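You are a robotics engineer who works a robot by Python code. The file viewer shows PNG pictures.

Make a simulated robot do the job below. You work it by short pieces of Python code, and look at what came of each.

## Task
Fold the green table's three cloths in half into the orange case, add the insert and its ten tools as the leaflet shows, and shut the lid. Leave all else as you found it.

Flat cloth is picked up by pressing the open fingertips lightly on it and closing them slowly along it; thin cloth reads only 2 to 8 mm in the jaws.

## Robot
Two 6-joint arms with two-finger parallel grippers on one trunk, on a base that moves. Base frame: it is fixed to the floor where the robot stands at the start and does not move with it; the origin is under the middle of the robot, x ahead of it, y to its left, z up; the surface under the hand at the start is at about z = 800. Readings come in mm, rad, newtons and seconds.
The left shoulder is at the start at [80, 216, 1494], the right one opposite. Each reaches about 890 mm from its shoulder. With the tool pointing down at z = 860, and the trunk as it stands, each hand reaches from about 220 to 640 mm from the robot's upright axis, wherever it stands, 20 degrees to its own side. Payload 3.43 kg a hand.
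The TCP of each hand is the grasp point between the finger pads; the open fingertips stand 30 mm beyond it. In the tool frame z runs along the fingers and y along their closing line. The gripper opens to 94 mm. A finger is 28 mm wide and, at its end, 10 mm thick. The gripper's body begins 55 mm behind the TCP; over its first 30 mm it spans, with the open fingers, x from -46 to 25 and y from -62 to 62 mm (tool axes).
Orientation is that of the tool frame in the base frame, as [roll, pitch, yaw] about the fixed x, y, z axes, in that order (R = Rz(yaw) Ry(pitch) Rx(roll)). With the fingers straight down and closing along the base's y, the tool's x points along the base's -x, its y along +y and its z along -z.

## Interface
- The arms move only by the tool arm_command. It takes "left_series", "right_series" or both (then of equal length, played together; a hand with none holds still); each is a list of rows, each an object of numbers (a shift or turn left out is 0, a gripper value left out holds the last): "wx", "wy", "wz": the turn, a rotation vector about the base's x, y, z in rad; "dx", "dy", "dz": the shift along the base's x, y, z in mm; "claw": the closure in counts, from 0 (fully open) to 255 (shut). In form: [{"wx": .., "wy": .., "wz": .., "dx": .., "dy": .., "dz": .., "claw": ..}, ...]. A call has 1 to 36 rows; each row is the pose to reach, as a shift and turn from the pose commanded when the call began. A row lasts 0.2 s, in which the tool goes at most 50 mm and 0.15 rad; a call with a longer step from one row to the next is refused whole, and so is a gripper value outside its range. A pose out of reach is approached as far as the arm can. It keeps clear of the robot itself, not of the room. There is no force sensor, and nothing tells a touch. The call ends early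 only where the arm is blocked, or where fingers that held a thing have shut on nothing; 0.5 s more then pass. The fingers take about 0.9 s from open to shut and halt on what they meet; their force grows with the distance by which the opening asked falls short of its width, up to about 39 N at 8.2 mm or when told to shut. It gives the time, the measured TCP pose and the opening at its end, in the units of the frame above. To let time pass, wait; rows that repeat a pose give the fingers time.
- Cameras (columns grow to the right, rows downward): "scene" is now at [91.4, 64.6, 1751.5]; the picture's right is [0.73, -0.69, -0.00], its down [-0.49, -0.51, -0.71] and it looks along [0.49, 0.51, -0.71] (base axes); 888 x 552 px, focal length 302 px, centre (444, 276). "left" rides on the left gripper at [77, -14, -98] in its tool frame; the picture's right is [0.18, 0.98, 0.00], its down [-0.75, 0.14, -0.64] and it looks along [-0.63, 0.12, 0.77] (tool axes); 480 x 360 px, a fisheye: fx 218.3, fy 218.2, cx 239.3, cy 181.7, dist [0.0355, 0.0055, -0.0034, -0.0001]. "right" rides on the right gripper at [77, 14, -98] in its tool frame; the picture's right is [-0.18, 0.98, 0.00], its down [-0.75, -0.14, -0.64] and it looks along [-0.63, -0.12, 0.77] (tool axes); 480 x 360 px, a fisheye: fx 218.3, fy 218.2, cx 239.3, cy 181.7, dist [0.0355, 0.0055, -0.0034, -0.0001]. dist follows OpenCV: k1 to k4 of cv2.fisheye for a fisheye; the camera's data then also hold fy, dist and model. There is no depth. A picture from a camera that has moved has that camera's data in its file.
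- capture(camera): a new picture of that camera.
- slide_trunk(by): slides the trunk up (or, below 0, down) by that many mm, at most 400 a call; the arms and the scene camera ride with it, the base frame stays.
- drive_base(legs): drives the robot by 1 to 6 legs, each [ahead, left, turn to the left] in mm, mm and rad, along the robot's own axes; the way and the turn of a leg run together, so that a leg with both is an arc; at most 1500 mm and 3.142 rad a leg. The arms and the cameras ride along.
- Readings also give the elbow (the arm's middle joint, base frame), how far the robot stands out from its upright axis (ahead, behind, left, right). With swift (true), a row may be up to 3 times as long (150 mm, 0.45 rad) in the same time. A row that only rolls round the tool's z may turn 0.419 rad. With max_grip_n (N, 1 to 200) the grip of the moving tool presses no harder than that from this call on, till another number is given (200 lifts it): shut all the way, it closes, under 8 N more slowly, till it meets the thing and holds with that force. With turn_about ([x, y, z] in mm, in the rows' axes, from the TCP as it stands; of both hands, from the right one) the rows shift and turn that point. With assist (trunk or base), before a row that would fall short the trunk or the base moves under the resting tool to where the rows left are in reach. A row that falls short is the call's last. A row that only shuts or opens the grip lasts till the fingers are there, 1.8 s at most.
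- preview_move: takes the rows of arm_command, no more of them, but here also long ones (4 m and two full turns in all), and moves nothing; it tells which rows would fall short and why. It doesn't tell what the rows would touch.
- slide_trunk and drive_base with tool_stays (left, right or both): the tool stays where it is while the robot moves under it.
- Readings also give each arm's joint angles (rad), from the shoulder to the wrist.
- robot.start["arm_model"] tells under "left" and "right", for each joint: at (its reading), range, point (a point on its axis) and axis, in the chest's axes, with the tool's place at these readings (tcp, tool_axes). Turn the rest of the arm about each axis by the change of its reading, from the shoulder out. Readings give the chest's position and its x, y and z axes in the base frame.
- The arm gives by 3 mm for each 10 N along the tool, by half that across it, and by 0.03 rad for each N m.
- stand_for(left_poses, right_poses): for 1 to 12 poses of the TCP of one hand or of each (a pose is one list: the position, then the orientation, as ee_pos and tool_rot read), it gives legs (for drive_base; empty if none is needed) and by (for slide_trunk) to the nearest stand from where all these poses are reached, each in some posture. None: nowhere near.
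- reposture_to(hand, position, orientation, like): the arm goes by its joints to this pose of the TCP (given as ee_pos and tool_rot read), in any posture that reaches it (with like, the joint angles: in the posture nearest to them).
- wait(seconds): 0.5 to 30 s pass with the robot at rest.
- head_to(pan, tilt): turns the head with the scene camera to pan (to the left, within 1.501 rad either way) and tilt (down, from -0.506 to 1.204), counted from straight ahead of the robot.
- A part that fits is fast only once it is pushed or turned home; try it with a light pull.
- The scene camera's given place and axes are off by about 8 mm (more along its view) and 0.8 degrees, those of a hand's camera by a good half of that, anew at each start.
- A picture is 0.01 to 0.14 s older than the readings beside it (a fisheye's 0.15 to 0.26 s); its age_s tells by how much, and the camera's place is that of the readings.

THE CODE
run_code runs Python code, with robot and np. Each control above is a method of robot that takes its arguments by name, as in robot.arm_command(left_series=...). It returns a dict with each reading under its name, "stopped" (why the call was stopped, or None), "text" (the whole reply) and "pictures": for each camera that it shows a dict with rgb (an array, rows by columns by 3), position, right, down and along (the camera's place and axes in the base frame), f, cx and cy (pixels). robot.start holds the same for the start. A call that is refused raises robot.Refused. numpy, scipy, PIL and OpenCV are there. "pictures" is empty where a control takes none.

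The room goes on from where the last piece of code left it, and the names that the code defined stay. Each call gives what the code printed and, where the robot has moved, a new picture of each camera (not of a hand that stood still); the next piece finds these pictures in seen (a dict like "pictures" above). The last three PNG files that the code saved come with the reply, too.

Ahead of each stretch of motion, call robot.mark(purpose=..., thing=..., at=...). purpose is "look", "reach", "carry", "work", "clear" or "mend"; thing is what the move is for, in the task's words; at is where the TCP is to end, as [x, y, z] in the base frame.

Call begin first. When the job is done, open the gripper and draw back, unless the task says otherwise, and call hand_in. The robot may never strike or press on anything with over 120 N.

Request:
begin()

```text
The code runs in /workdir/runs/start0.
t: 0.0
left_ee_pos: [312.9, 402.4, 999.8]
left_tool_rot: [3.142, 0.002, 3.142]
left_width: 93.8
left_joint angles: [0.677, -0.138, 0.0, 2.061, 0.002, -1.922, -0.677]
left_elbow: [70.1, 208.0, 1130.0]
right_ee_pos: [532.9, 51.4, 1098.2]
right_tool_rot: [3.142, 0.0, 3.142]
right_width: 93.8
right_joint angles: [-0.532, 0.552, 0.0, 1.449, 0.0, -2.0, 0.534]
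right_elbow: [271.0, -103.0, 1205.0]
trunk travel left (down, up): [-825.0, 15.0]
robot x, y, heading: [-2.3, 3.0, -0.001]
stands out: [590.0, 330.0, 460.0, 310.0]
chest position: [0.3, 0.1, 1493.9]
chest axes: [[1.0, 0.0, -0.0002], [0.0, 1.0, -0.0001], [0.0002, 0.0001, 1.0]]
head pan, tilt: [0.813, 0.785]
at 0 s; pictures: scene, right, left
```

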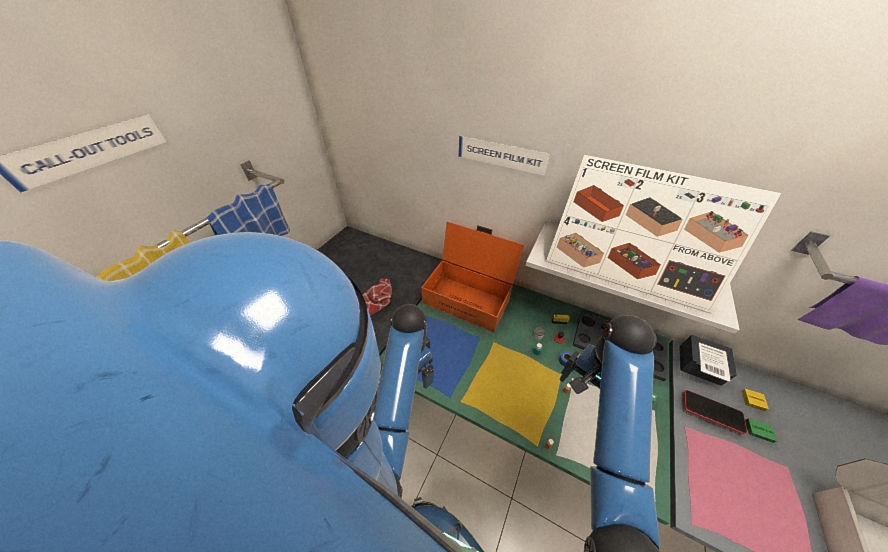

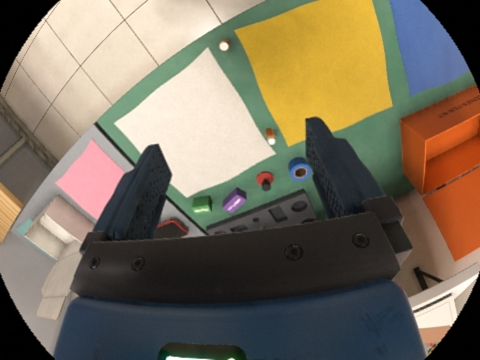

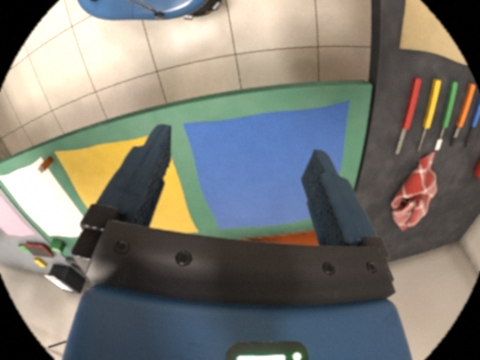

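```python
import numpy as np, cv2
from PIL import Image
s=robot.start
for k,v in s.items():
    if k=='pictures':
        for c,p in v.items():
            print(c,{kk:(vv if kk!='rgb' else vv.shape) for kk,vv in p.items()})
    else: print(k,v)
im=s['pictures']['scene']['rgb']
Image.fromarray(im[140:330,530:800]).resize((1350,950),Image.LANCZOS).save('a.png')
Image.fromarray(im[200:530,390:720]).resize((1320,1320),Image.LANCZOS).save('b.png')
print([m for m in dir(robot) if not m.startswith('_')])
```

```text
stopped None
text t: 0.0
left_ee_pos: [312.9, 402.4, 999.8]
left_tool_rot: [3.142, 0.002, 3.142]
left_width: 93.8
left_joint angles: [0.677, -0.138, 0.0, 2.061, 0.002, -1.922, -0.677]
left_elbow: [70.1, 208.0, 1130.0]
right_ee_pos: [532.9, 51.4, 1098.2]
right_tool_rot: [3.142, 0.0, 3.142]
right_width: 93.8
right_joint angles: [-0.532, 0.552, 0.0, 1.449, 0.0, -2.0, 0.534]
right_elbow: [271.0, -103.0, 1205.0]
trunk travel left (down, up): [-825.0, 15.0]
robot x, y, heading: [-2.3, 3.0, -0.001]
stands out: [590.0, 330.0, 460.0, 310.0]
chest position: [0.3, 0.1, 1493.9]
chest axes: [[1.0, 0.0, -0.0002], [0.0, 1.0, -0.0001], [0.0002, 0.0001, 1.0]]
head pan, tilt: [0.813, 0.785]
t 0.0
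left_ee_pos [312.9, 402.4, 999.8]
left_tool_rot [3.142, 0.002, 3.142]
left_width 93.8
left_joint angles [0.677, -0.138, 0.0, 2.061, 0.002, -1.922, -0.677]
left_elbow [70.1, 208.0, 1130.0]
right_ee_pos [532.9, 51.4, 1098.2]
right_tool_rot [3.142, 0.0, 3.142]
right_width 93.8
right_joint angles [-0.532, 0.552, 0.0, 1.449, 0.0, -2.0, 0.534]
right_elbow [271.0, -103.0, 1205.0]
trunk travel left (down, up) [-825.0, 15.0]
robot x, y, heading [-2.3, 3.0, -0.001]
stands out [590.0, 330.0, 460.0, 310.0]
chest position [0.3, 0.1, 1493.9]
chest axes [[1.0, 0.0, -0.0002], [0.0, 1.0, -0.0001], [0.0002, 0.0001, 1.0]]
head pan, tilt [0.813, 0.785]
scene {'position': array([  91.4,   64.6, 1751.5]), 'right': array([ 7.260e-01, -6.877e-01, -1.000e-04]), 'down': array([-0.4867, -0.5137, -0.7066]), 'along': array([ 0.4859,  0.513 , -0.7076]), 'f': 302.4, 'cx': 444.0, 'cy': 276.0, 'age_s': 0.107, 'rgb': (552, 888, 3)}
right {'position': array([ 455.2,   65. , 1196.7]), 'right': array([1.841e-01, 9.829e-01, 3.000e-04]), 'down': array([ 0.7539, -0.1413,  0.6416]), 'along': array([ 0.6306, -0.1179, -0.767 ]), 'f': 218.3, 'cx': 239.3, 'cy': 181.7, 'fy': 218.2, 'dist': array([ 0.0355,  0.0055, -0.0034, -0.0001]), 'model': 'fisheye', 'age_s': 0.197, 'rgb': (360, 480, 3)}
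left {'position': array([ 236.8,  387.3, 1098.3]), 'right': array([-1.853e-01,  9.827e-01,  4.000e-04]), 'down': array([0.7519, 0.1415, 0.6439]), 'along': array([ 0.6327,  0.1196, -0.7651]), 'f': 218.3, 'cx': 239.3, 'cy': 181.7, 'fy': 218.2, 'dist': array([ 0.0355,  0.0055, -0.0034, -0.0001]), 'model': 'fisheye', 'age_s': 0.193, 'rgb': (360, 480, 3)}
arm_model {'left': {'at': [0.67719, -0.13701, 0.0, 2.06106, 0.00122, -1.92196, -0.67649], 'range': [[-1.8675, 1.8675], [-1.15192, 2.16421], [0.0, 0.0], [0.03491, 2.56563], [-2.86234, 2.86234], [-2.00713, 2.00713], [-3.00197, 3.00197]], 'point': [[79.7, 215.5, 102.1], [79.7, 215.5, 0.2], [68.2, 206.2, -107.5], [69.8, 207.5, -363.9], [154.1, 275.2, -363.4], [311.9, 402.2, -288.7], [312.1, 402.2, -358.7]], 'axis': [[-0.0002, -0.0001, 1.0], [0.6266, -0.7794, 0.0], [0.0, 0.0, 0.0], [0.6266, -0.7794, 0.0], [-0.7312, -0.5878, -0.3461], [0.6262, -0.7797, 0.0013], [-0.0026, -0.0005, 1.0]], 'slides': [False, False, False, False, False, False, False], 'tcp': [312.5, 402.3, -493.7], 'tool_axes': [[-1.0, -0.0003, -0.0026], [-0.0003, 1.0, 0.0005], [0.0026, 0.0005, -1.0]]}, 'right': {'at': [-0.53267, 0.55187, 0.0, 1.4488, 0.0, -2.00102, 0.53337], 'range': [[-1.8675, 1.8675], [-1.15192, 2.16421], [0.0, 0.0], [0.03491, 2.56563], [-2.86234, 2.86234], [-2.00713, 2.00713], [-3.00197, 3.00197]], 'point': [[79.7, -215.8, 102.1], [79.7, -215.8, 0.2], [128.8, -186.8, -92.4], [270.6, -103.2, -289.0], [363.5, -48.5, -280.3], [532.5, 51.2, -190.2], [532.5, 51.2, -260.2]], 'axis': [[0.0002, 0.0001, -1.0], [0.5079, -0.8614, 0.0], [0.0, 0.0, 0.0], [0.5079, -0.8614, 0.0], [0.783, 0.4616, 0.417], [0.5079, -0.8614, 0.0], [0.0, -0.0001, -1.0]], 'slides': [False, False, False, False, False, False, False], 'tcp': [532.5, 51.2, -395.2], 'tool_axes': [[-1.0, 0.0007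, 0.0], [0.0007, 1.0, -0.0001], [0.0, -0.0001, -1.0]]}}
['Refused', 'start']
at 0 s; pictures: a.png, b.png
```

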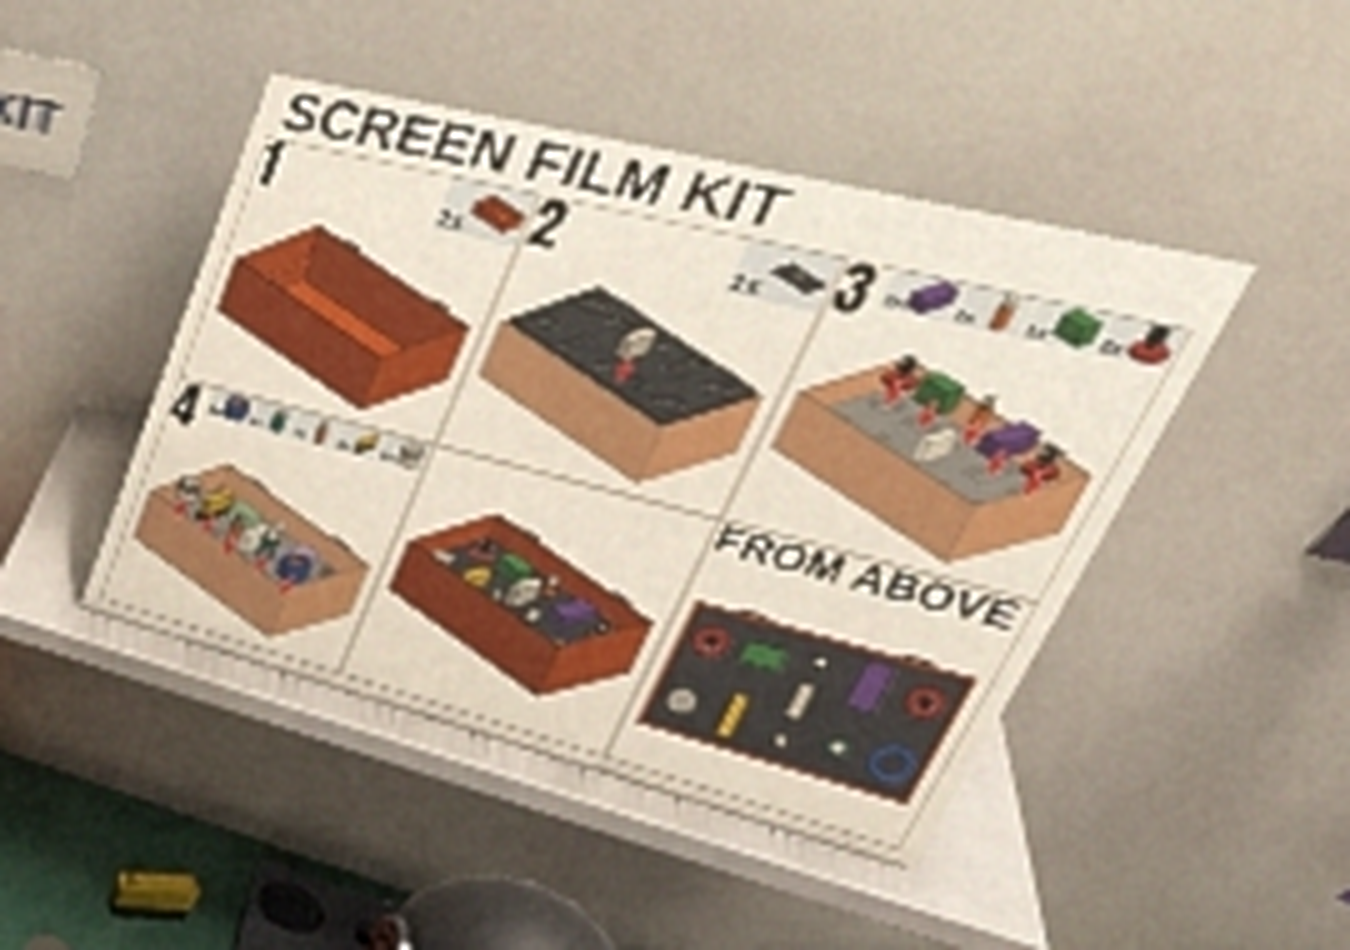

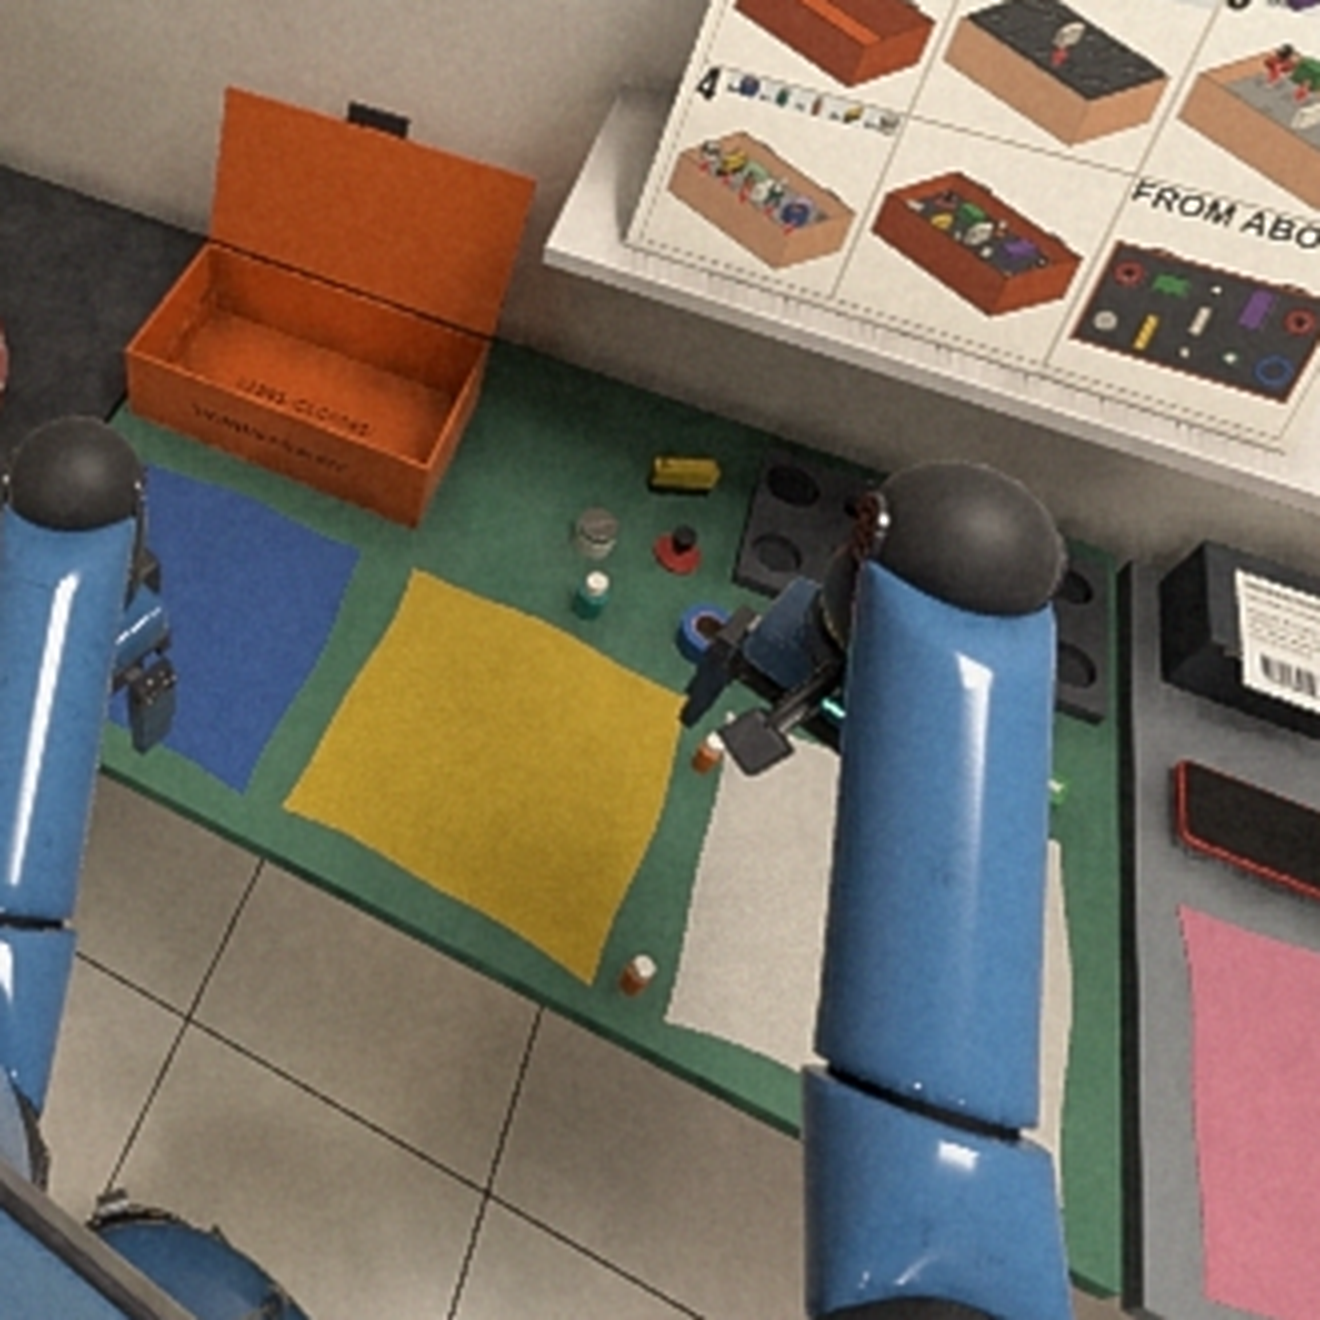

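```python
src='''
import numpy as np, cv2
from PIL import Image, ImageDraw
from scipy.spatial.transform import Rotation as Rot
def camR(p): return np.array([p['right'],p['down'],p['along']],float)
def ray(p,u,v):
    if p.get('model')=='fisheye':
        K=np.array([[p['f'],0,p['cx']],[0,p['fy'],p['cy']],[0,0,1.]])
        x=(u-p['cx'])/p['f']; y=(v-p['cy'])/p['fy']; td=np.hypot(x,y); k=p['dist']; t=td
        for _ in range(20):
            t=t-(t*(1+k[0]*t**2+k[1]*t**4+k[2]*t**6+k[3]*t**8)-td)/(1+3*k[0]*t**2+5*k[1]*t**4+7*k[2]*t**6+9*k[3]*t**8)
        d=np.array([np.sin(t)*x/max(td,1e-9),np.sin(t)*y/max(td,1e-9),np.cos(t)])
    else:
        d=np.array([(u-p['cx'])/p['f'],(v-p['cy'])/p['f'],1.])
    d=camR(p).T@d
    return d/np.linalg.norm(d)
def onz(p,u,v,z):
    d=ray(p,u,v); o=np.array(p['position'],float)
    return o+d*(z-o[2])/d[2]
def proj(p,P):
    P=np.asarray(P,float)
    q=(P-np.array(p['position']))@camR(p).T
    if p.get('model')=='fisheye':
        r=np.hypot(q[...,0],q[...,1]); t=np.arctan2(r,q[...,2]); k=p['dist']
        td=t*(1+k[0]*t**2+k[1]*t**4+k[2]*t**6+k[3]*t**8); s=td/np.maximum(r,1e-9)
        return np.stack([p['cx']+p['f']*q[...,0]*s,p['cy']+p['fy']*q[...,1]*s],-1)
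    zz=np.where(q[...,2]>1e-6,q[...,2],1e-6)
    return np.stack([p['cx']+p['f']*q[...,0]/zz,p['cy']+p['f']*q[...,1]/zz],-1)
def tri(obs):
    A=np.zeros((3,3));b=np.zeros(3)
    for p,u,v in obs:
        d=ray(p,u,v);M=np.eye(3)-np.outer(d,d);A+=M;b+=M@np.array(p['position'])
    X=np.linalg.solve(A,b)
    return X,[np.round(proj(p,X)-[u,v],1) for p,u,v in obs]
def top(p,z,x0,x1,y0,y1,s=2,grid=50,name=None,gain=1.0):
    # picture up = +x, picture left = +y
    xs=np.arange(x1,x0,-1/s); ys=np.arange(y1,y0,-1/s)
    X,Y=np.meshgrid(xs,ys,indexing='ij')
    uv=proj(p,np.stack([X,Y,np.full_like(X,z)],-1)).astype(np.float32)
    im=cv2.remap(p['rgb'],uv[...,0],uv[...,1],cv2.INTER_CUBIC)
    if gain!=1.0: im=(255*(im/255.)**(1/gain)).clip(0,255).astype(np.uint8)
    I=Image.fromarray(im)
    if grid:
        D=ImageDraw.Draw(I,'RGBA')
        for x in np.arange(np.ceil(x0/grid)*grid,x1,grid):
            D.line([(0,(x1-x)*s),(I.width,(x1-x)*s)],fill=(255,255,255,70)); D.text((2,(x1-x)*s),str(int(x)),fill=(0,255,255,255))
        for y in np.arange(np.ceil(y0/grid)*grid,y1,grid):
            D.line([((y1-y)*s,0),((y1-y)*s,I.height)],fill=(255,255,255,70)); D.text(((y1-y)*s+2,2),str(int(y)),fill=(0,255,255,255))
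    if name: I.save(name)
    return I
def crop(p,u0,v0,u1,v1,s=4,name=None,grid=20,gain=1.0,pts=None):
    im=p['rgb'][v0:v1,u0:u1]
    if gain!=1.0: im=(255*(im/255.)**(1/gain)).clip(0,255).astype(np.uint8)
    I=Image.fromarray(im).resize((im.shape[1]*s,im.shape[0]*s),Image.BICUBIC)
    D=ImageDraw.Draw(I,'RGBA')
    if grid:
        for u in range(int(np.ceil(u0/grid)*grid),u1,grid):
            a=(u-u0+.5)*s; D.line([(a,0),(a,I.height)],fill=(255,255,255,45)); D.text((a+2,2),str(u),fill=(0,255,255,255))
        for v in range(int(np.ceil(v0/grid)*grid),v1,grid):
            a=(v-v0+.5)*s; D.line([(0,a),(I.width,a)],fill=(255,255,255,45)); D.text((2,a),str(v),fill=(0,255,255,255))
    if pts is not None:
        for q in proj(p,np.array(pts,float)):
            a,b=(q[0]-u0+.5)*s,(q[1]-v0+.5)*s; D.ellipse([a-2,b-2,a+2,b+2],fill=(255,0,255,255))
    if name: I.save(name)
    return I
'''
open('h1.py','w').write(src); exec(src)
np.set_printoptions(precision=1,suppress=True,linewidth=160)
P0=dict(robot.start['pictures'])
robot.mark(purpose='look',thing='green table and leaflet',at=[532.9,51.4,1098.2])
r=robot.head_to(pan=0.0,tilt=0.85)
print(r['text']); print(r['pictures'].keys())
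```

```text
t: 1.5
left_ee_pos: [312.8, 402.4, 999.8]
left_tool_rot: [3.142, 0.002, 3.142]
left_width: 93.8
left_joint angles: [0.677, -0.138, 0.0, 2.061, 0.002, -1.922, -0.677]
left_elbow: [70.1, 208.0, 1130.0]
right_ee_pos: [532.9, 51.4, 1098.3]
right_tool_rot: [3.142, 0.0, 3.142]
right_width: 93.8
right_joint angles: [-0.532, 0.552, 0.0, 1.449, 0.0, -2.0, 0.534]
right_elbow: [271.0, -103.0, 1205.0]
trunk travel left (down, up): [-825.0, 15.0]
robot x, y, heading: [-2.3, 3.0, -0.001]
stands out: [590.0, 330.0, 460.0, 310.0]
chest position: [0.3, 0.1, 1493.9]
chest axes: [[1.0, 0.0, -0.0002], [0.0, 1.0, -0.0001], [0.0002, 0.0001, 1.0]]
head pan, tilt: [0.0, 0.852]
dict_keys([])
at 2 s; pictures: scene
```

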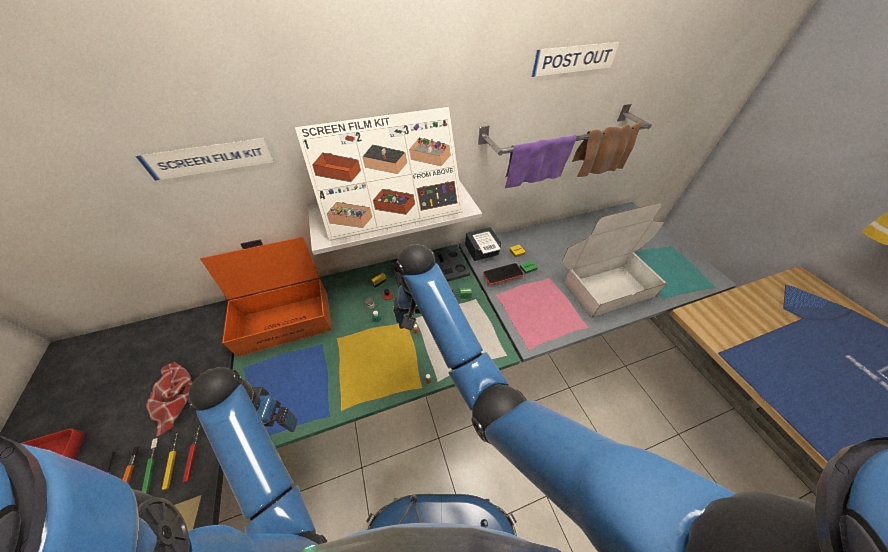

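```python
S1=seen['scene']
print({k:v for k,v in S1.items() if k!='rgb'})
top(S1,800,150,1100,-450,800,s=1,name='a.png')
top(P0['scene'],800,150,1100,-450,800,s=1,name='b.png')
top(P0['right'],800,150,1100,-450,800,s=1,name='c.png')
```

```text
{'position': array([ 115.4,    0.1, 1745.9]), 'right': array([ 0., -1.,  0.]), 'down': array([-0.8,  0. , -0.7]), 'along': array([ 0.7, -0. , -0.8]), 'f': 302.4, 'cx': 444.0, 'cy': 276.0, 'age_s': 0.084}
at 2 s; pictures: a.png, b.png, c.png
```

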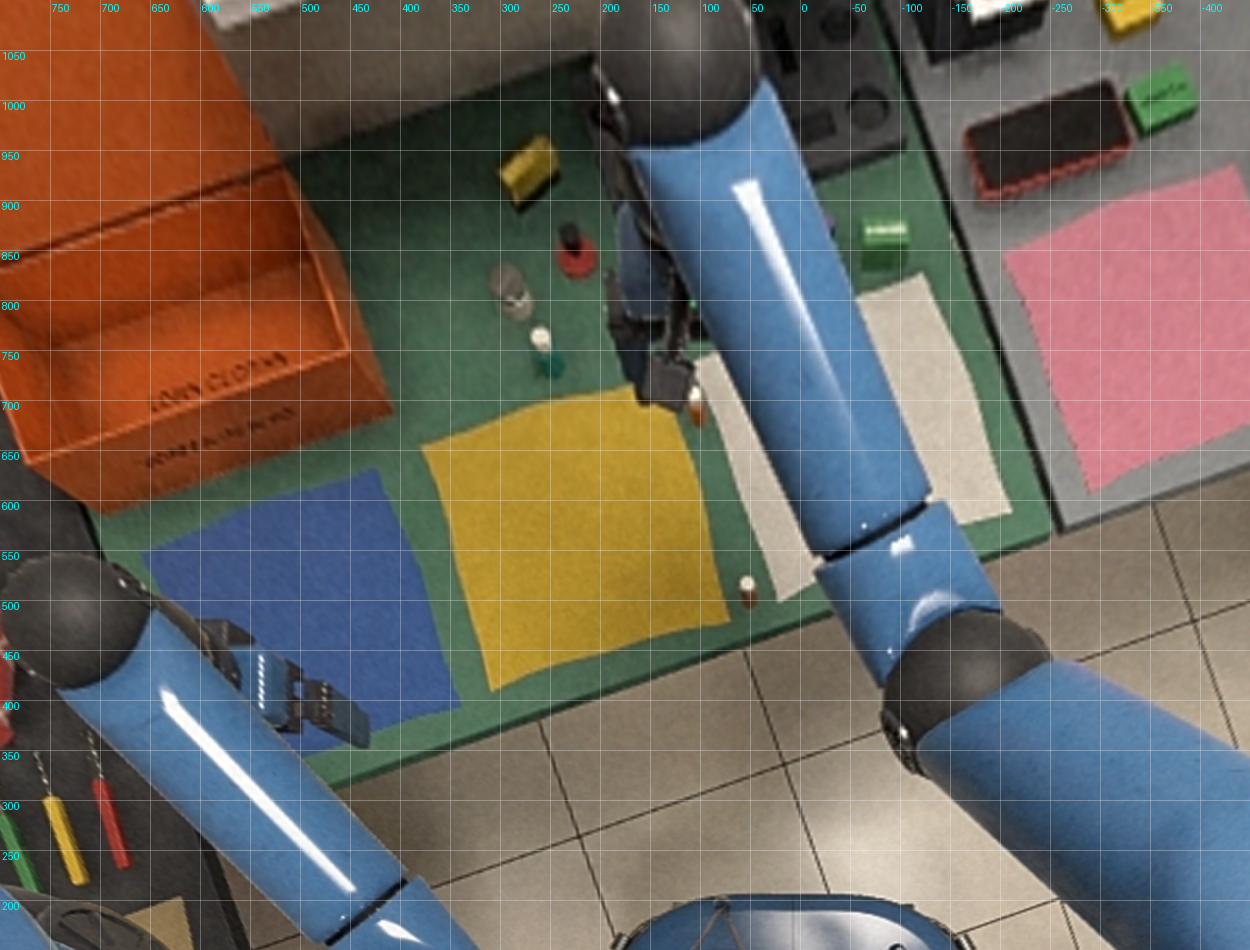

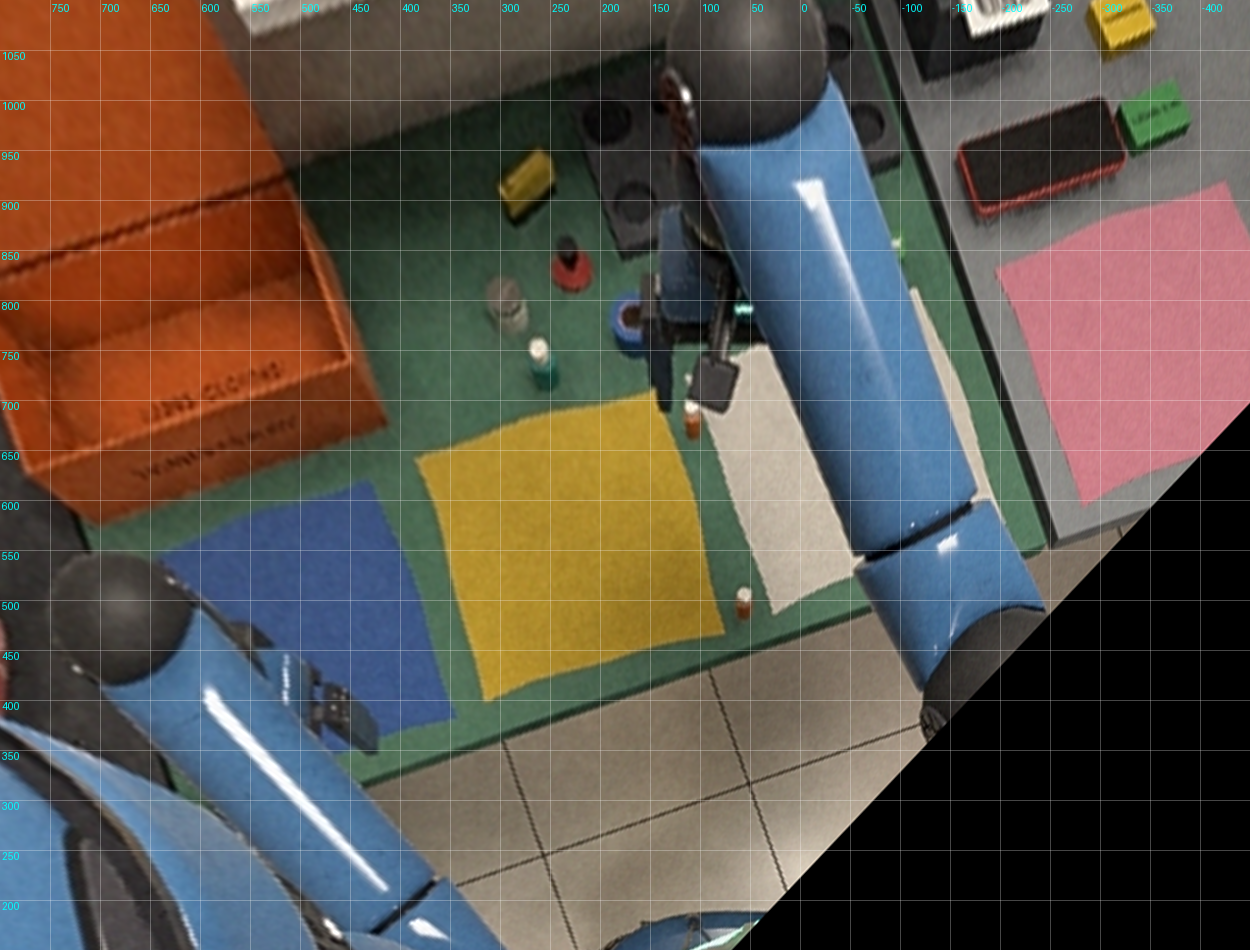

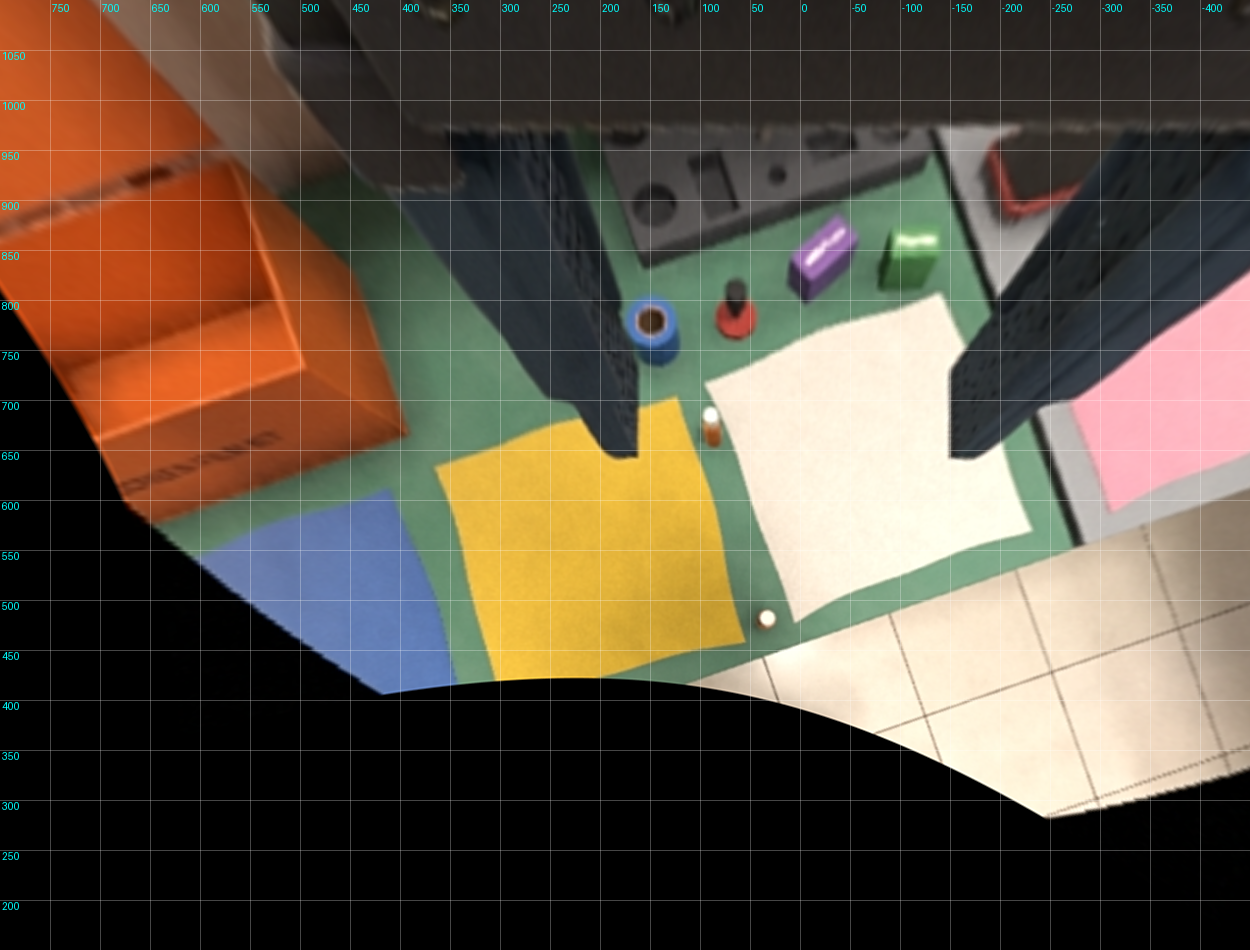

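```python
crop(P0['left'],0,0,480,240,s=3,name='a.png',gain=1.3)
crop(S1,180,90,520,380,s=4,name='b.png',gain=1.3)
crop(P0['right'],0,0,480,360,s=3,name='c.png',gain=1.3)
```

```text
at 2 s; pictures: a.png, b.png, c.png
```

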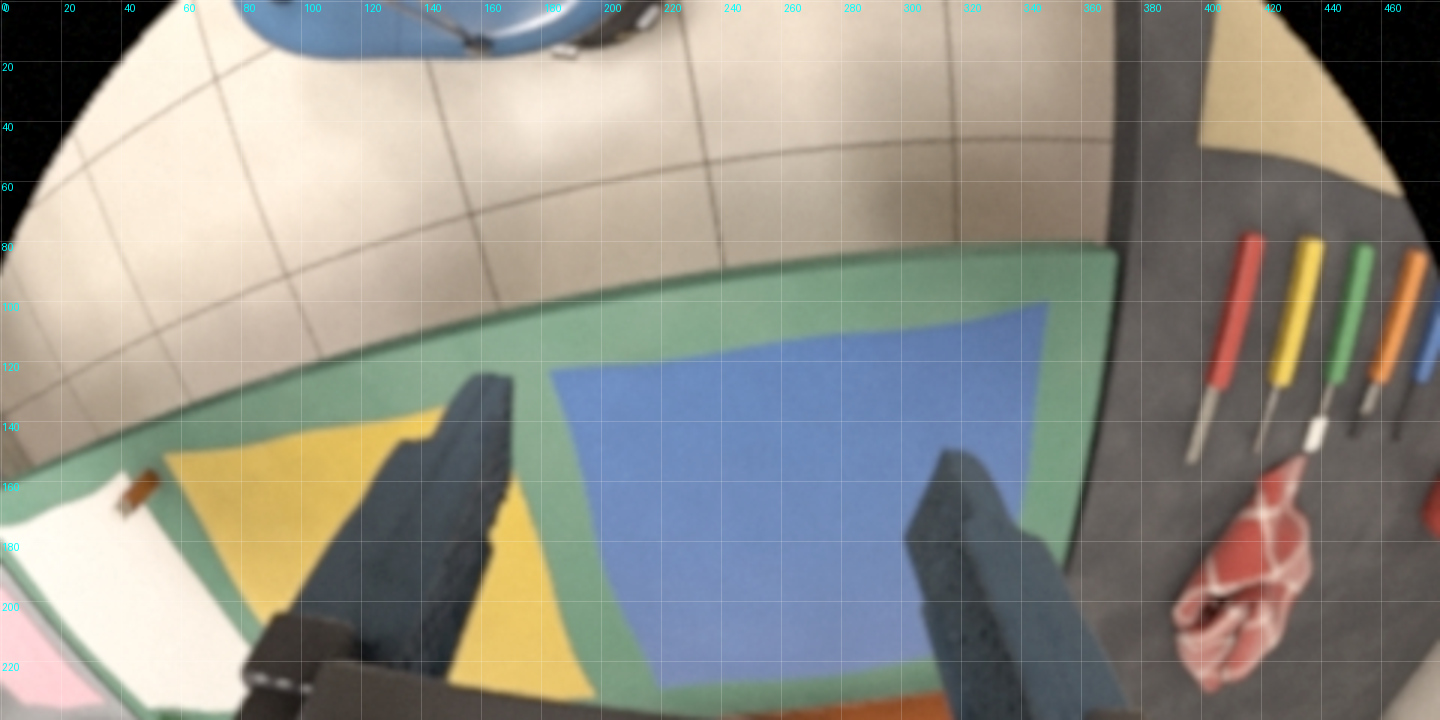

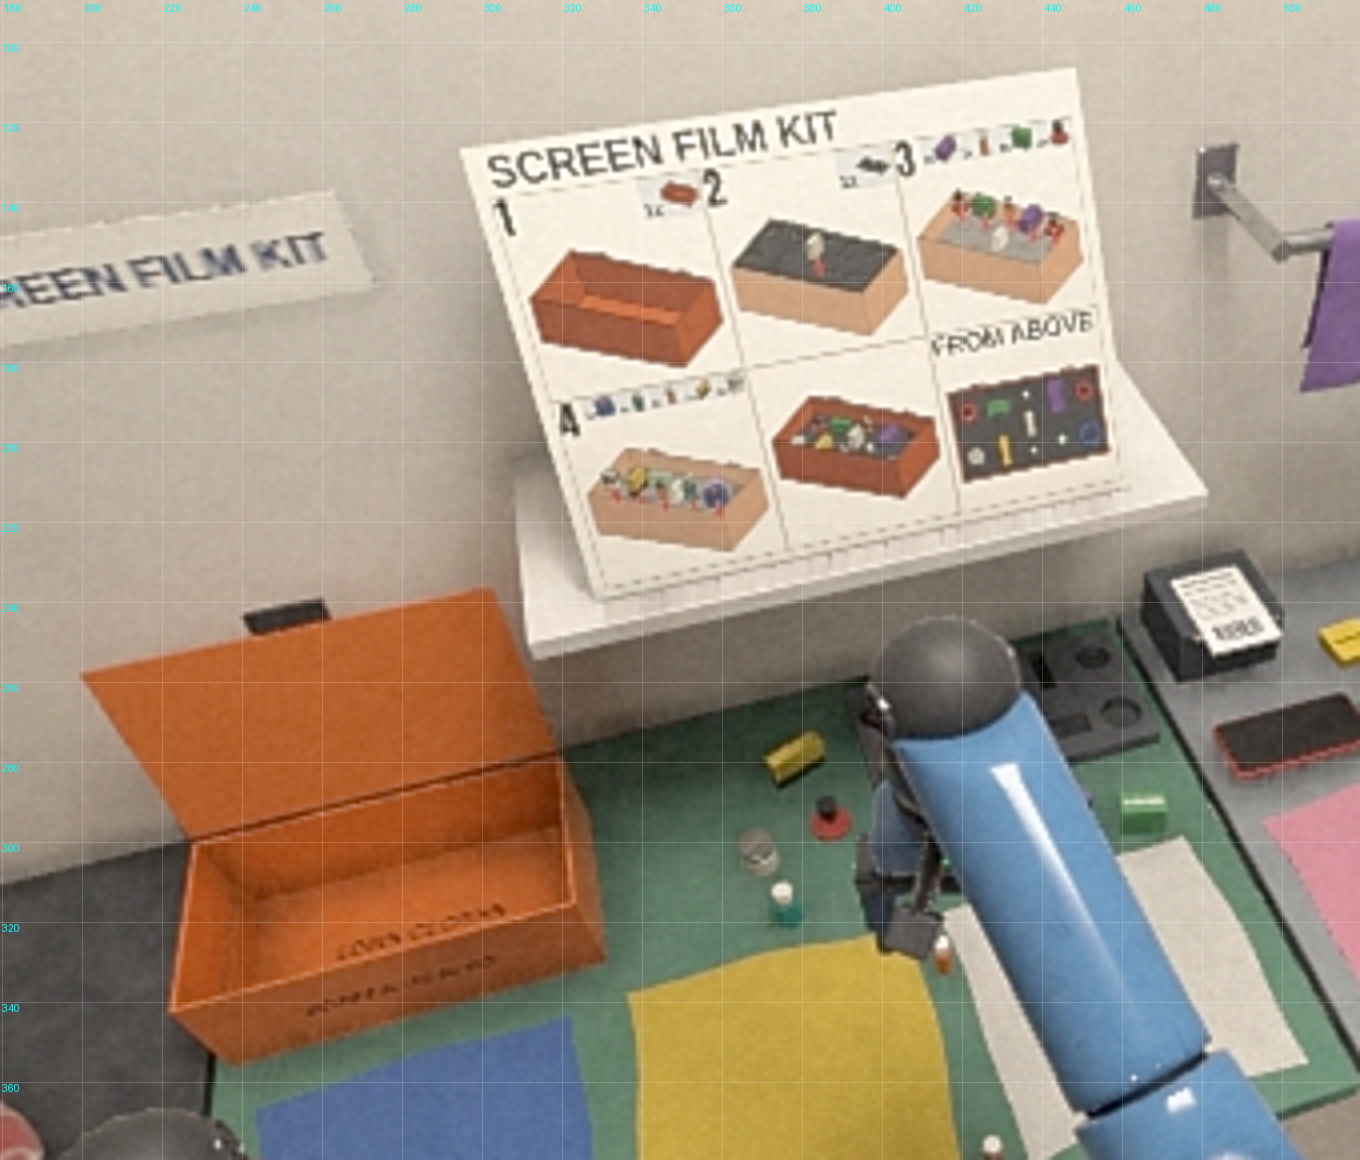

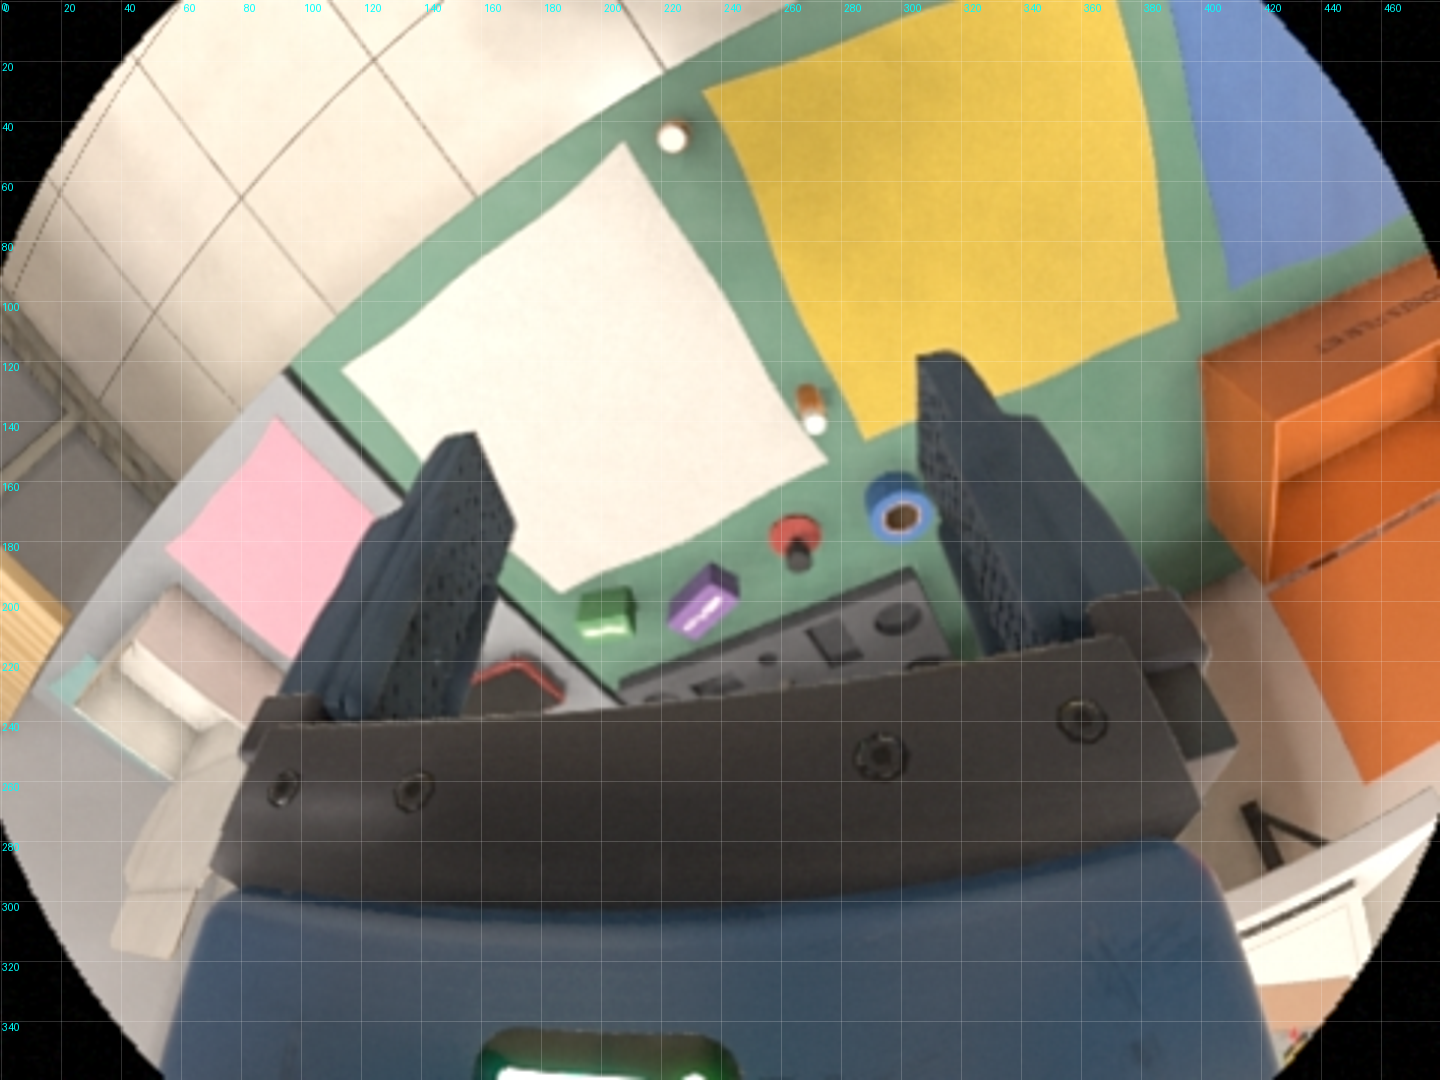

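```python
src2='''
from scipy.optimize import least_squares
AM=robot.start['arm_model']
def fk(h,q,full=False):
    m=AM[h]; R=np.eye(3); t=np.zeros(3); pts=[]
    for i in range(7):
        a=np.array(m['axis'][i]); p=np.array(m['point'][i])
        pts.append(R@p+t)
        if np.linalg.norm(a)<.5: continue
        Ri=Rot.from_rotvec(a/np.linalg.norm(a)*(q[i]-m['at'][i])).as_matrix()
        t=R@(p-Ri@p)+t; R=R@Ri
    P=R@np.array(m['tcp'])+t; RR=R@np.array(m['tool_axes']).T
    return (P,RR,pts) if full else (P,RR)
IDX=[0,1,3,4,5,6]
def ik(h,P,R,chest,head,q0):
    C=Rot.from_euler('z',head).as_matrix(); Pl=C.T@(np.array(P)-np.array(chest)); Rl=C.T@R
    rg=np.array(AM[h]['range'])[IDX]
    def f(x):
        q=np.zeros(7); q[IDX]=x; p,r=fk(h,q)
        return np.r_[p-Pl,300*Rot.from_matrix(r@Rl.T).as_rotvec()]
    x0=np.clip(np.array(q0)[IDX],rg[:,0]+1e-3,rg[:,1]-1e-3)
    s=least_squares(f,x0,bounds=(rg[:,0],rg[:,1]),xtol=1e-5,ftol=1e-6)
    q=np.zeros(7); q[IDX]=s.x
    return q,np.linalg.norm(s.fun)
TH=0.337
RT=Rot.from_euler('z',TH).as_matrix()
def B(u,v=None,z=None):
    return RT@(np.array([u,v,z],float) if v is not None else np.array(u,float))
def T(P): return np.asarray(P,float)@RT
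RD=np.diag([-1.,1,-1])
def ori(yaw=0,tilt=0,tdir=0):
    # table-frame yaw (deg) of the hand; fingers tilted by tilt (deg) towards table-frame direction tdir
    Rz=Rot.from_euler('z',np.radians(yaw)).as_matrix()
    d=np.radians(tdir); ax=np.array([np.sin(d),-np.cos(d),0])
    return RT@Rot.from_rotvec(ax*np.radians(tilt)).as_matrix()@Rz@RD
def tcam(p):
    q=dict(p)
    for k in ('position','right','down','along'): q[k]=T(p[k])
    return q
'''
open('h2.py','w').write(src2); exec(src2)
np.set_printoptions(precision=2,suppress=True,linewidth=160)
crop(P0['scene'],400,205,760,400,s=4,name='a.png',gain=1.3)
print(ori(0,20,0))
def c2(a,b): return (180+a/4-.5,90+b/4-.5)
def c3(a,b): return (a/3-.5,b/3-.5)
for n,a,b in [('case FR bottom',(606,961),(1198,356)),('case FR top',(573,904),(1278,422)),('case BR top',(560,757),(1270,582)),('lid R',(490,588),(1366,783)),('yel FL',(628,993),(1178,318)),('blue FR',(571,1016),(1229,290)),('white FR',(1184,837),(560,593)),('white NR',(1308,1062),(342,371)),('shelf FL top',(528,641),(1432,792))]:
    X,e=tri([(S1,*c2(*a)),(P0['right'],*c3(*b))]); print(n,T(X),e)
```

```text
[[-0.89 -0.33  0.32]
 [-0.31  0.94  0.11]
 [-0.34  0.   -0.94]]
case FR bottom [780.36 159.45 785.77] [array([0.4, 2.9]), array([1.3, 4.3])]
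case FR top [780.91 161.75 883.64] [array([-0.2,  2.2]), array([0.3, 3.7])]
case BR top [956.47 162.78 882.56] [array([-0.9,  1.9]), array([-0.9,  2.9])]
lid R [ 999.43  161.57 1062.32] [array([-0.5,  0.6]), array([-0.7,  1. ])]
yel FL [733.14 141.02 796.06] [array([0.7, 3. ]), array([1.9, 4.5])]
blue FR [726.75 189.94 797.09] [array([0.7, 2.8]), array([1.8, 4.1])]
white FR [ 701.69 -372.92  838.65] [array([0.8, 2.6]), array([1.8, 3.8])]
white NR [ 463.38 -373.28  847.3 ] [array([-0.4,  1.3]), array([-0.3,  2.2])]
shelf FL top [ 842.3   120.29 1126.75] [array([-1.1,  1.4]), array([-1.6,  2.7])]
at 2 s; pictures: a.png
```

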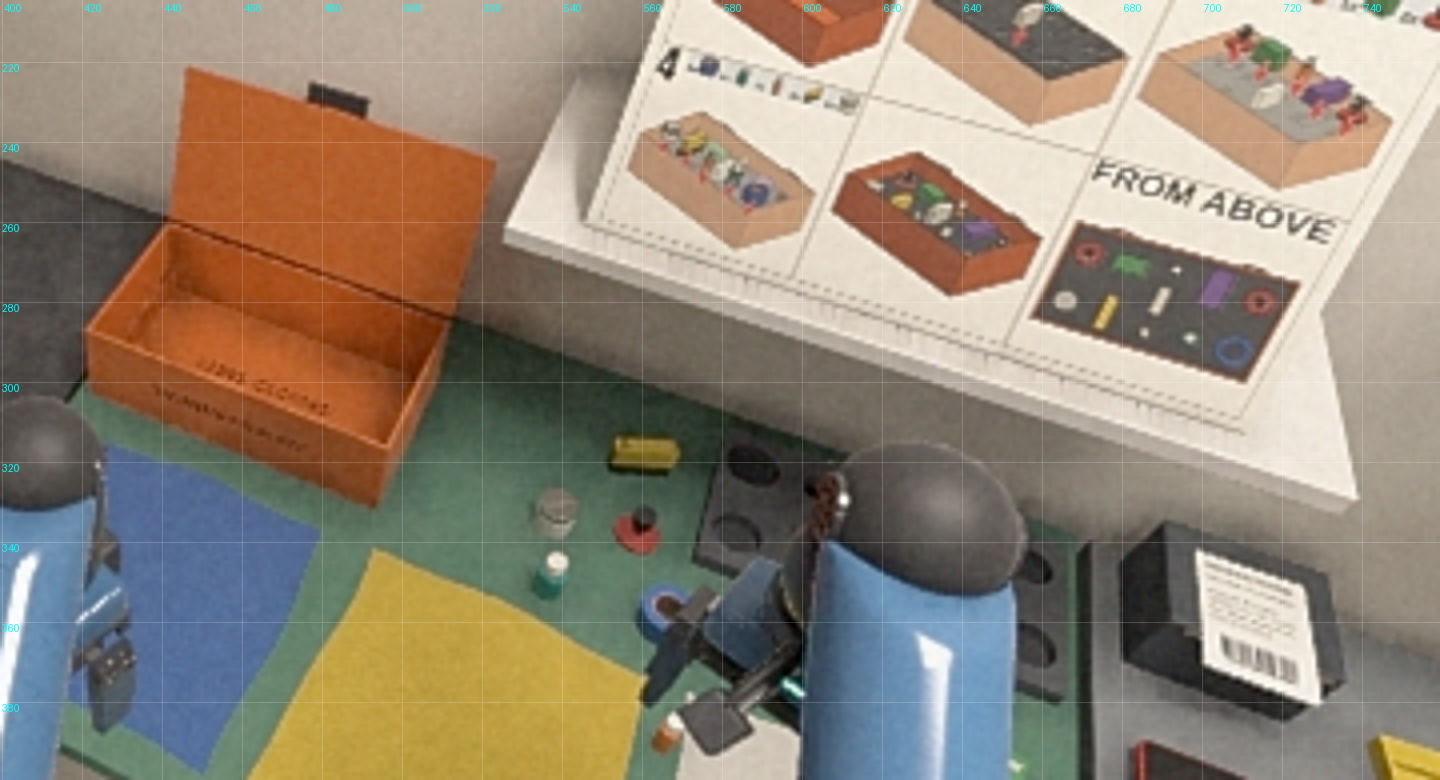

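```python
def reach(st,poses,verbose=False):
    u,v,yaw,zc=st; ch=B(u,v,zc); hd=TH+np.radians(yaw); out=[]
    for h,p,R in poses:
        q0=np.array([0,0.4,0,1.3,0,-1.7,0.]); 
        best=None
        for q7 in (-1.5,1.5):
            q0[6]=q7
            q,e=ik(h,B(p),R,ch,hd,q0)
            if best is None or e<best[1]-.01: best=(q,e)
            if e<.5: break
        out.append(best[1])
        if verbose: print(h,p,best[0],round(best[1],1))
    return np.array(out)
poses=[]
for h,yw,vb,vc,vy in (('left',-90,420,410,110),('right',90,215,205,-90)):
    poses+=[(h,(610,vb,830),ori(yw)),(h,(680,vb,1040),ori(yw,20)),(h,(915,vc,1040),ori(yw,20)),(h,(915,vc,940),ori(yw,15)),(h,(835,vc,850),ori(yw)),(h,(600,vy,830),ori(yw)),(h,(620,vy,1000),ori(yw,15))]
print(T(ori(-90)[:,0]),T(ori(90)[:,0]))
for st in [(200,200,0,1400),(220,200,0,1380),(240,200,0,1380),(220,200,10,1380),(220,250,0,1380),(220,200,10,1350),(240,200,8,1400)]:
    print(st,reach(st,poses).round(0))
```

```text
[-0.  1.  0.] [-0. -1.  0.]
(200, 200, 0, 1400) [0. 0. 0. 0. 0. 0. 0. 0. 0. 0. 0. 5. 0. 0.]
(220, 200, 0, 1380) [0. 9. 0. 0. 0. 0. 4. 0. 7. 0. 0. 0. 0. 6.]
(240, 200, 0, 1380) [ 0. 11.  0.  0.  0.  0.  8.  0. 11.  0.  0.  0.  0.  6.]
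(220, 200, 10, 1380) [ 0.  3.  0.  0.  0.  0.  0.  0. 15.  0.  0.  0.  0.  7.]
(220, 250, 0, 1380) [0. 9. 0. 0. 0. 0. 0. 0. 9. 0. 0. 0. 0. 8.]
(220, 200, 10, 1350) [ 0. 23.  0.  0.  0.  0. 12.  0. 35.  0.  0.  0.  0. 27.]
(240, 200, 8, 1400) [0. 0. 0. 0. 0. 0. 0. 0. 5. 0. 0. 0. 0. 0.]
at 2 s; pictures: none, as the robot has not moved
```

```python
src3='''
ST={}
def upd(r):
    global ST
    ST=r; return r
def basepose():
    c=np.array(ST['chest position']); a=np.array(ST['chest axes'])[0]
    return c,np.arctan2(a[1],a[0])
def leg_to(u,v,yaw=0):
    c,hd=basepose(); d=B(u,v,0)[:2]-c[:2]; th=TH+np.radians(yaw)-hd
    d=np.array([[np.cos(hd),np.sin(hd)],[-np.sin(hd),np.cos(hd)]])@d
    if abs(th)>1e-4:
        V=np.array([[np.sin(th),-(1-np.cos(th))],[1-np.cos(th),np.sin(th)]])/th; d=np.linalg.solve(V,d)
    return [float(d[0]),float(d[1]),float(th)]
def Rtool(h,r=None):
    r=r or ST
    return Rot.from_euler('xyz',r[h+'_tool_rot']).as_matrix()
def show():
    c,hd=basepose()
    print('t',ST['t'],'stopped',ST['stopped'],'stand',T(c),'yaw',round(np.degrees(hd-TH),2),'head',ST['head pan, tilt'])
    for h in ('left','right'):
        R=RT.T@Rtool(h)
        print(h,T(ST[h+'_ee_pos']),'x',R[:,0].round(3),'z',R[:,2].round(3),'w',ST[h+'_width'],'q',ST[h+'_joint angles'])
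'''
open('h3.py','w').write(src3); exec(src3)
upd(r)
leg=leg_to(225,205); print(leg)
robot.mark(purpose='reach',thing='blue cloth',at=list(B(610,420,830)))
upd(robot.drive_base(legs=[leg])); show(); print(ST['text'])
```

```text
[188.0100343345356, 240.9201788391025, 0.337]
t 4.0 stopped None stand [ 219.35  200.55 1493.9 ] yaw 0.09 head [0.0, 0.85]
left [ 531.75  604.37 1001.  ] x [-1. -0. -0.] z [ 0.  0. -1.] w 93.8 q [0.677, -0.138, 0.0, 2.061, 0.002, -1.922, -0.677]
right [ 752.4   253.37 1098.9 ] x [-1.  0.  0.] z [ 0.  0. -1.] w 93.8 q [-0.532, 0.552, 0.0, 1.449, 0.0, -2.002, 0.534]
t: 4.0
left_ee_pos: [302.0, 746.2, 1001.0]
left_tool_rot: [3.14, 0.004, -2.803]
left_width: 93.8
left_joint angles: [0.677, -0.138, 0.0, 2.061, 0.002, -1.922, -0.677]
left_elbow: [138.0, 484.0, 1130.0]
right_ee_pos: [626.3, 487.9, 1098.9]
right_tool_rot: [3.14, 0.0, -2.805]
right_width: 93.8
right_joint angles: [-0.532, 0.552, 0.0, 1.449, 0.0, -2.002, 0.534]
right_elbow: [431.0, 257.0, 1205.0]
trunk travel left (down, up): [-825.0, 15.0]
robot x, y, heading: [141.2, 263.1, 0.334]
stands out: [580.0, 380.0, 460.0, 340.0]
chest position: [140.7, 261.8, 1493.9]
chest axes: [[0.9432, 0.3321, 0.0009], [-0.3321, 0.9432, 0.002], [-0.0001, -0.0022, 1.0]]
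head pan, tilt: [0.0, 0.85]
at 4 s; pictures: scene, right, left
```

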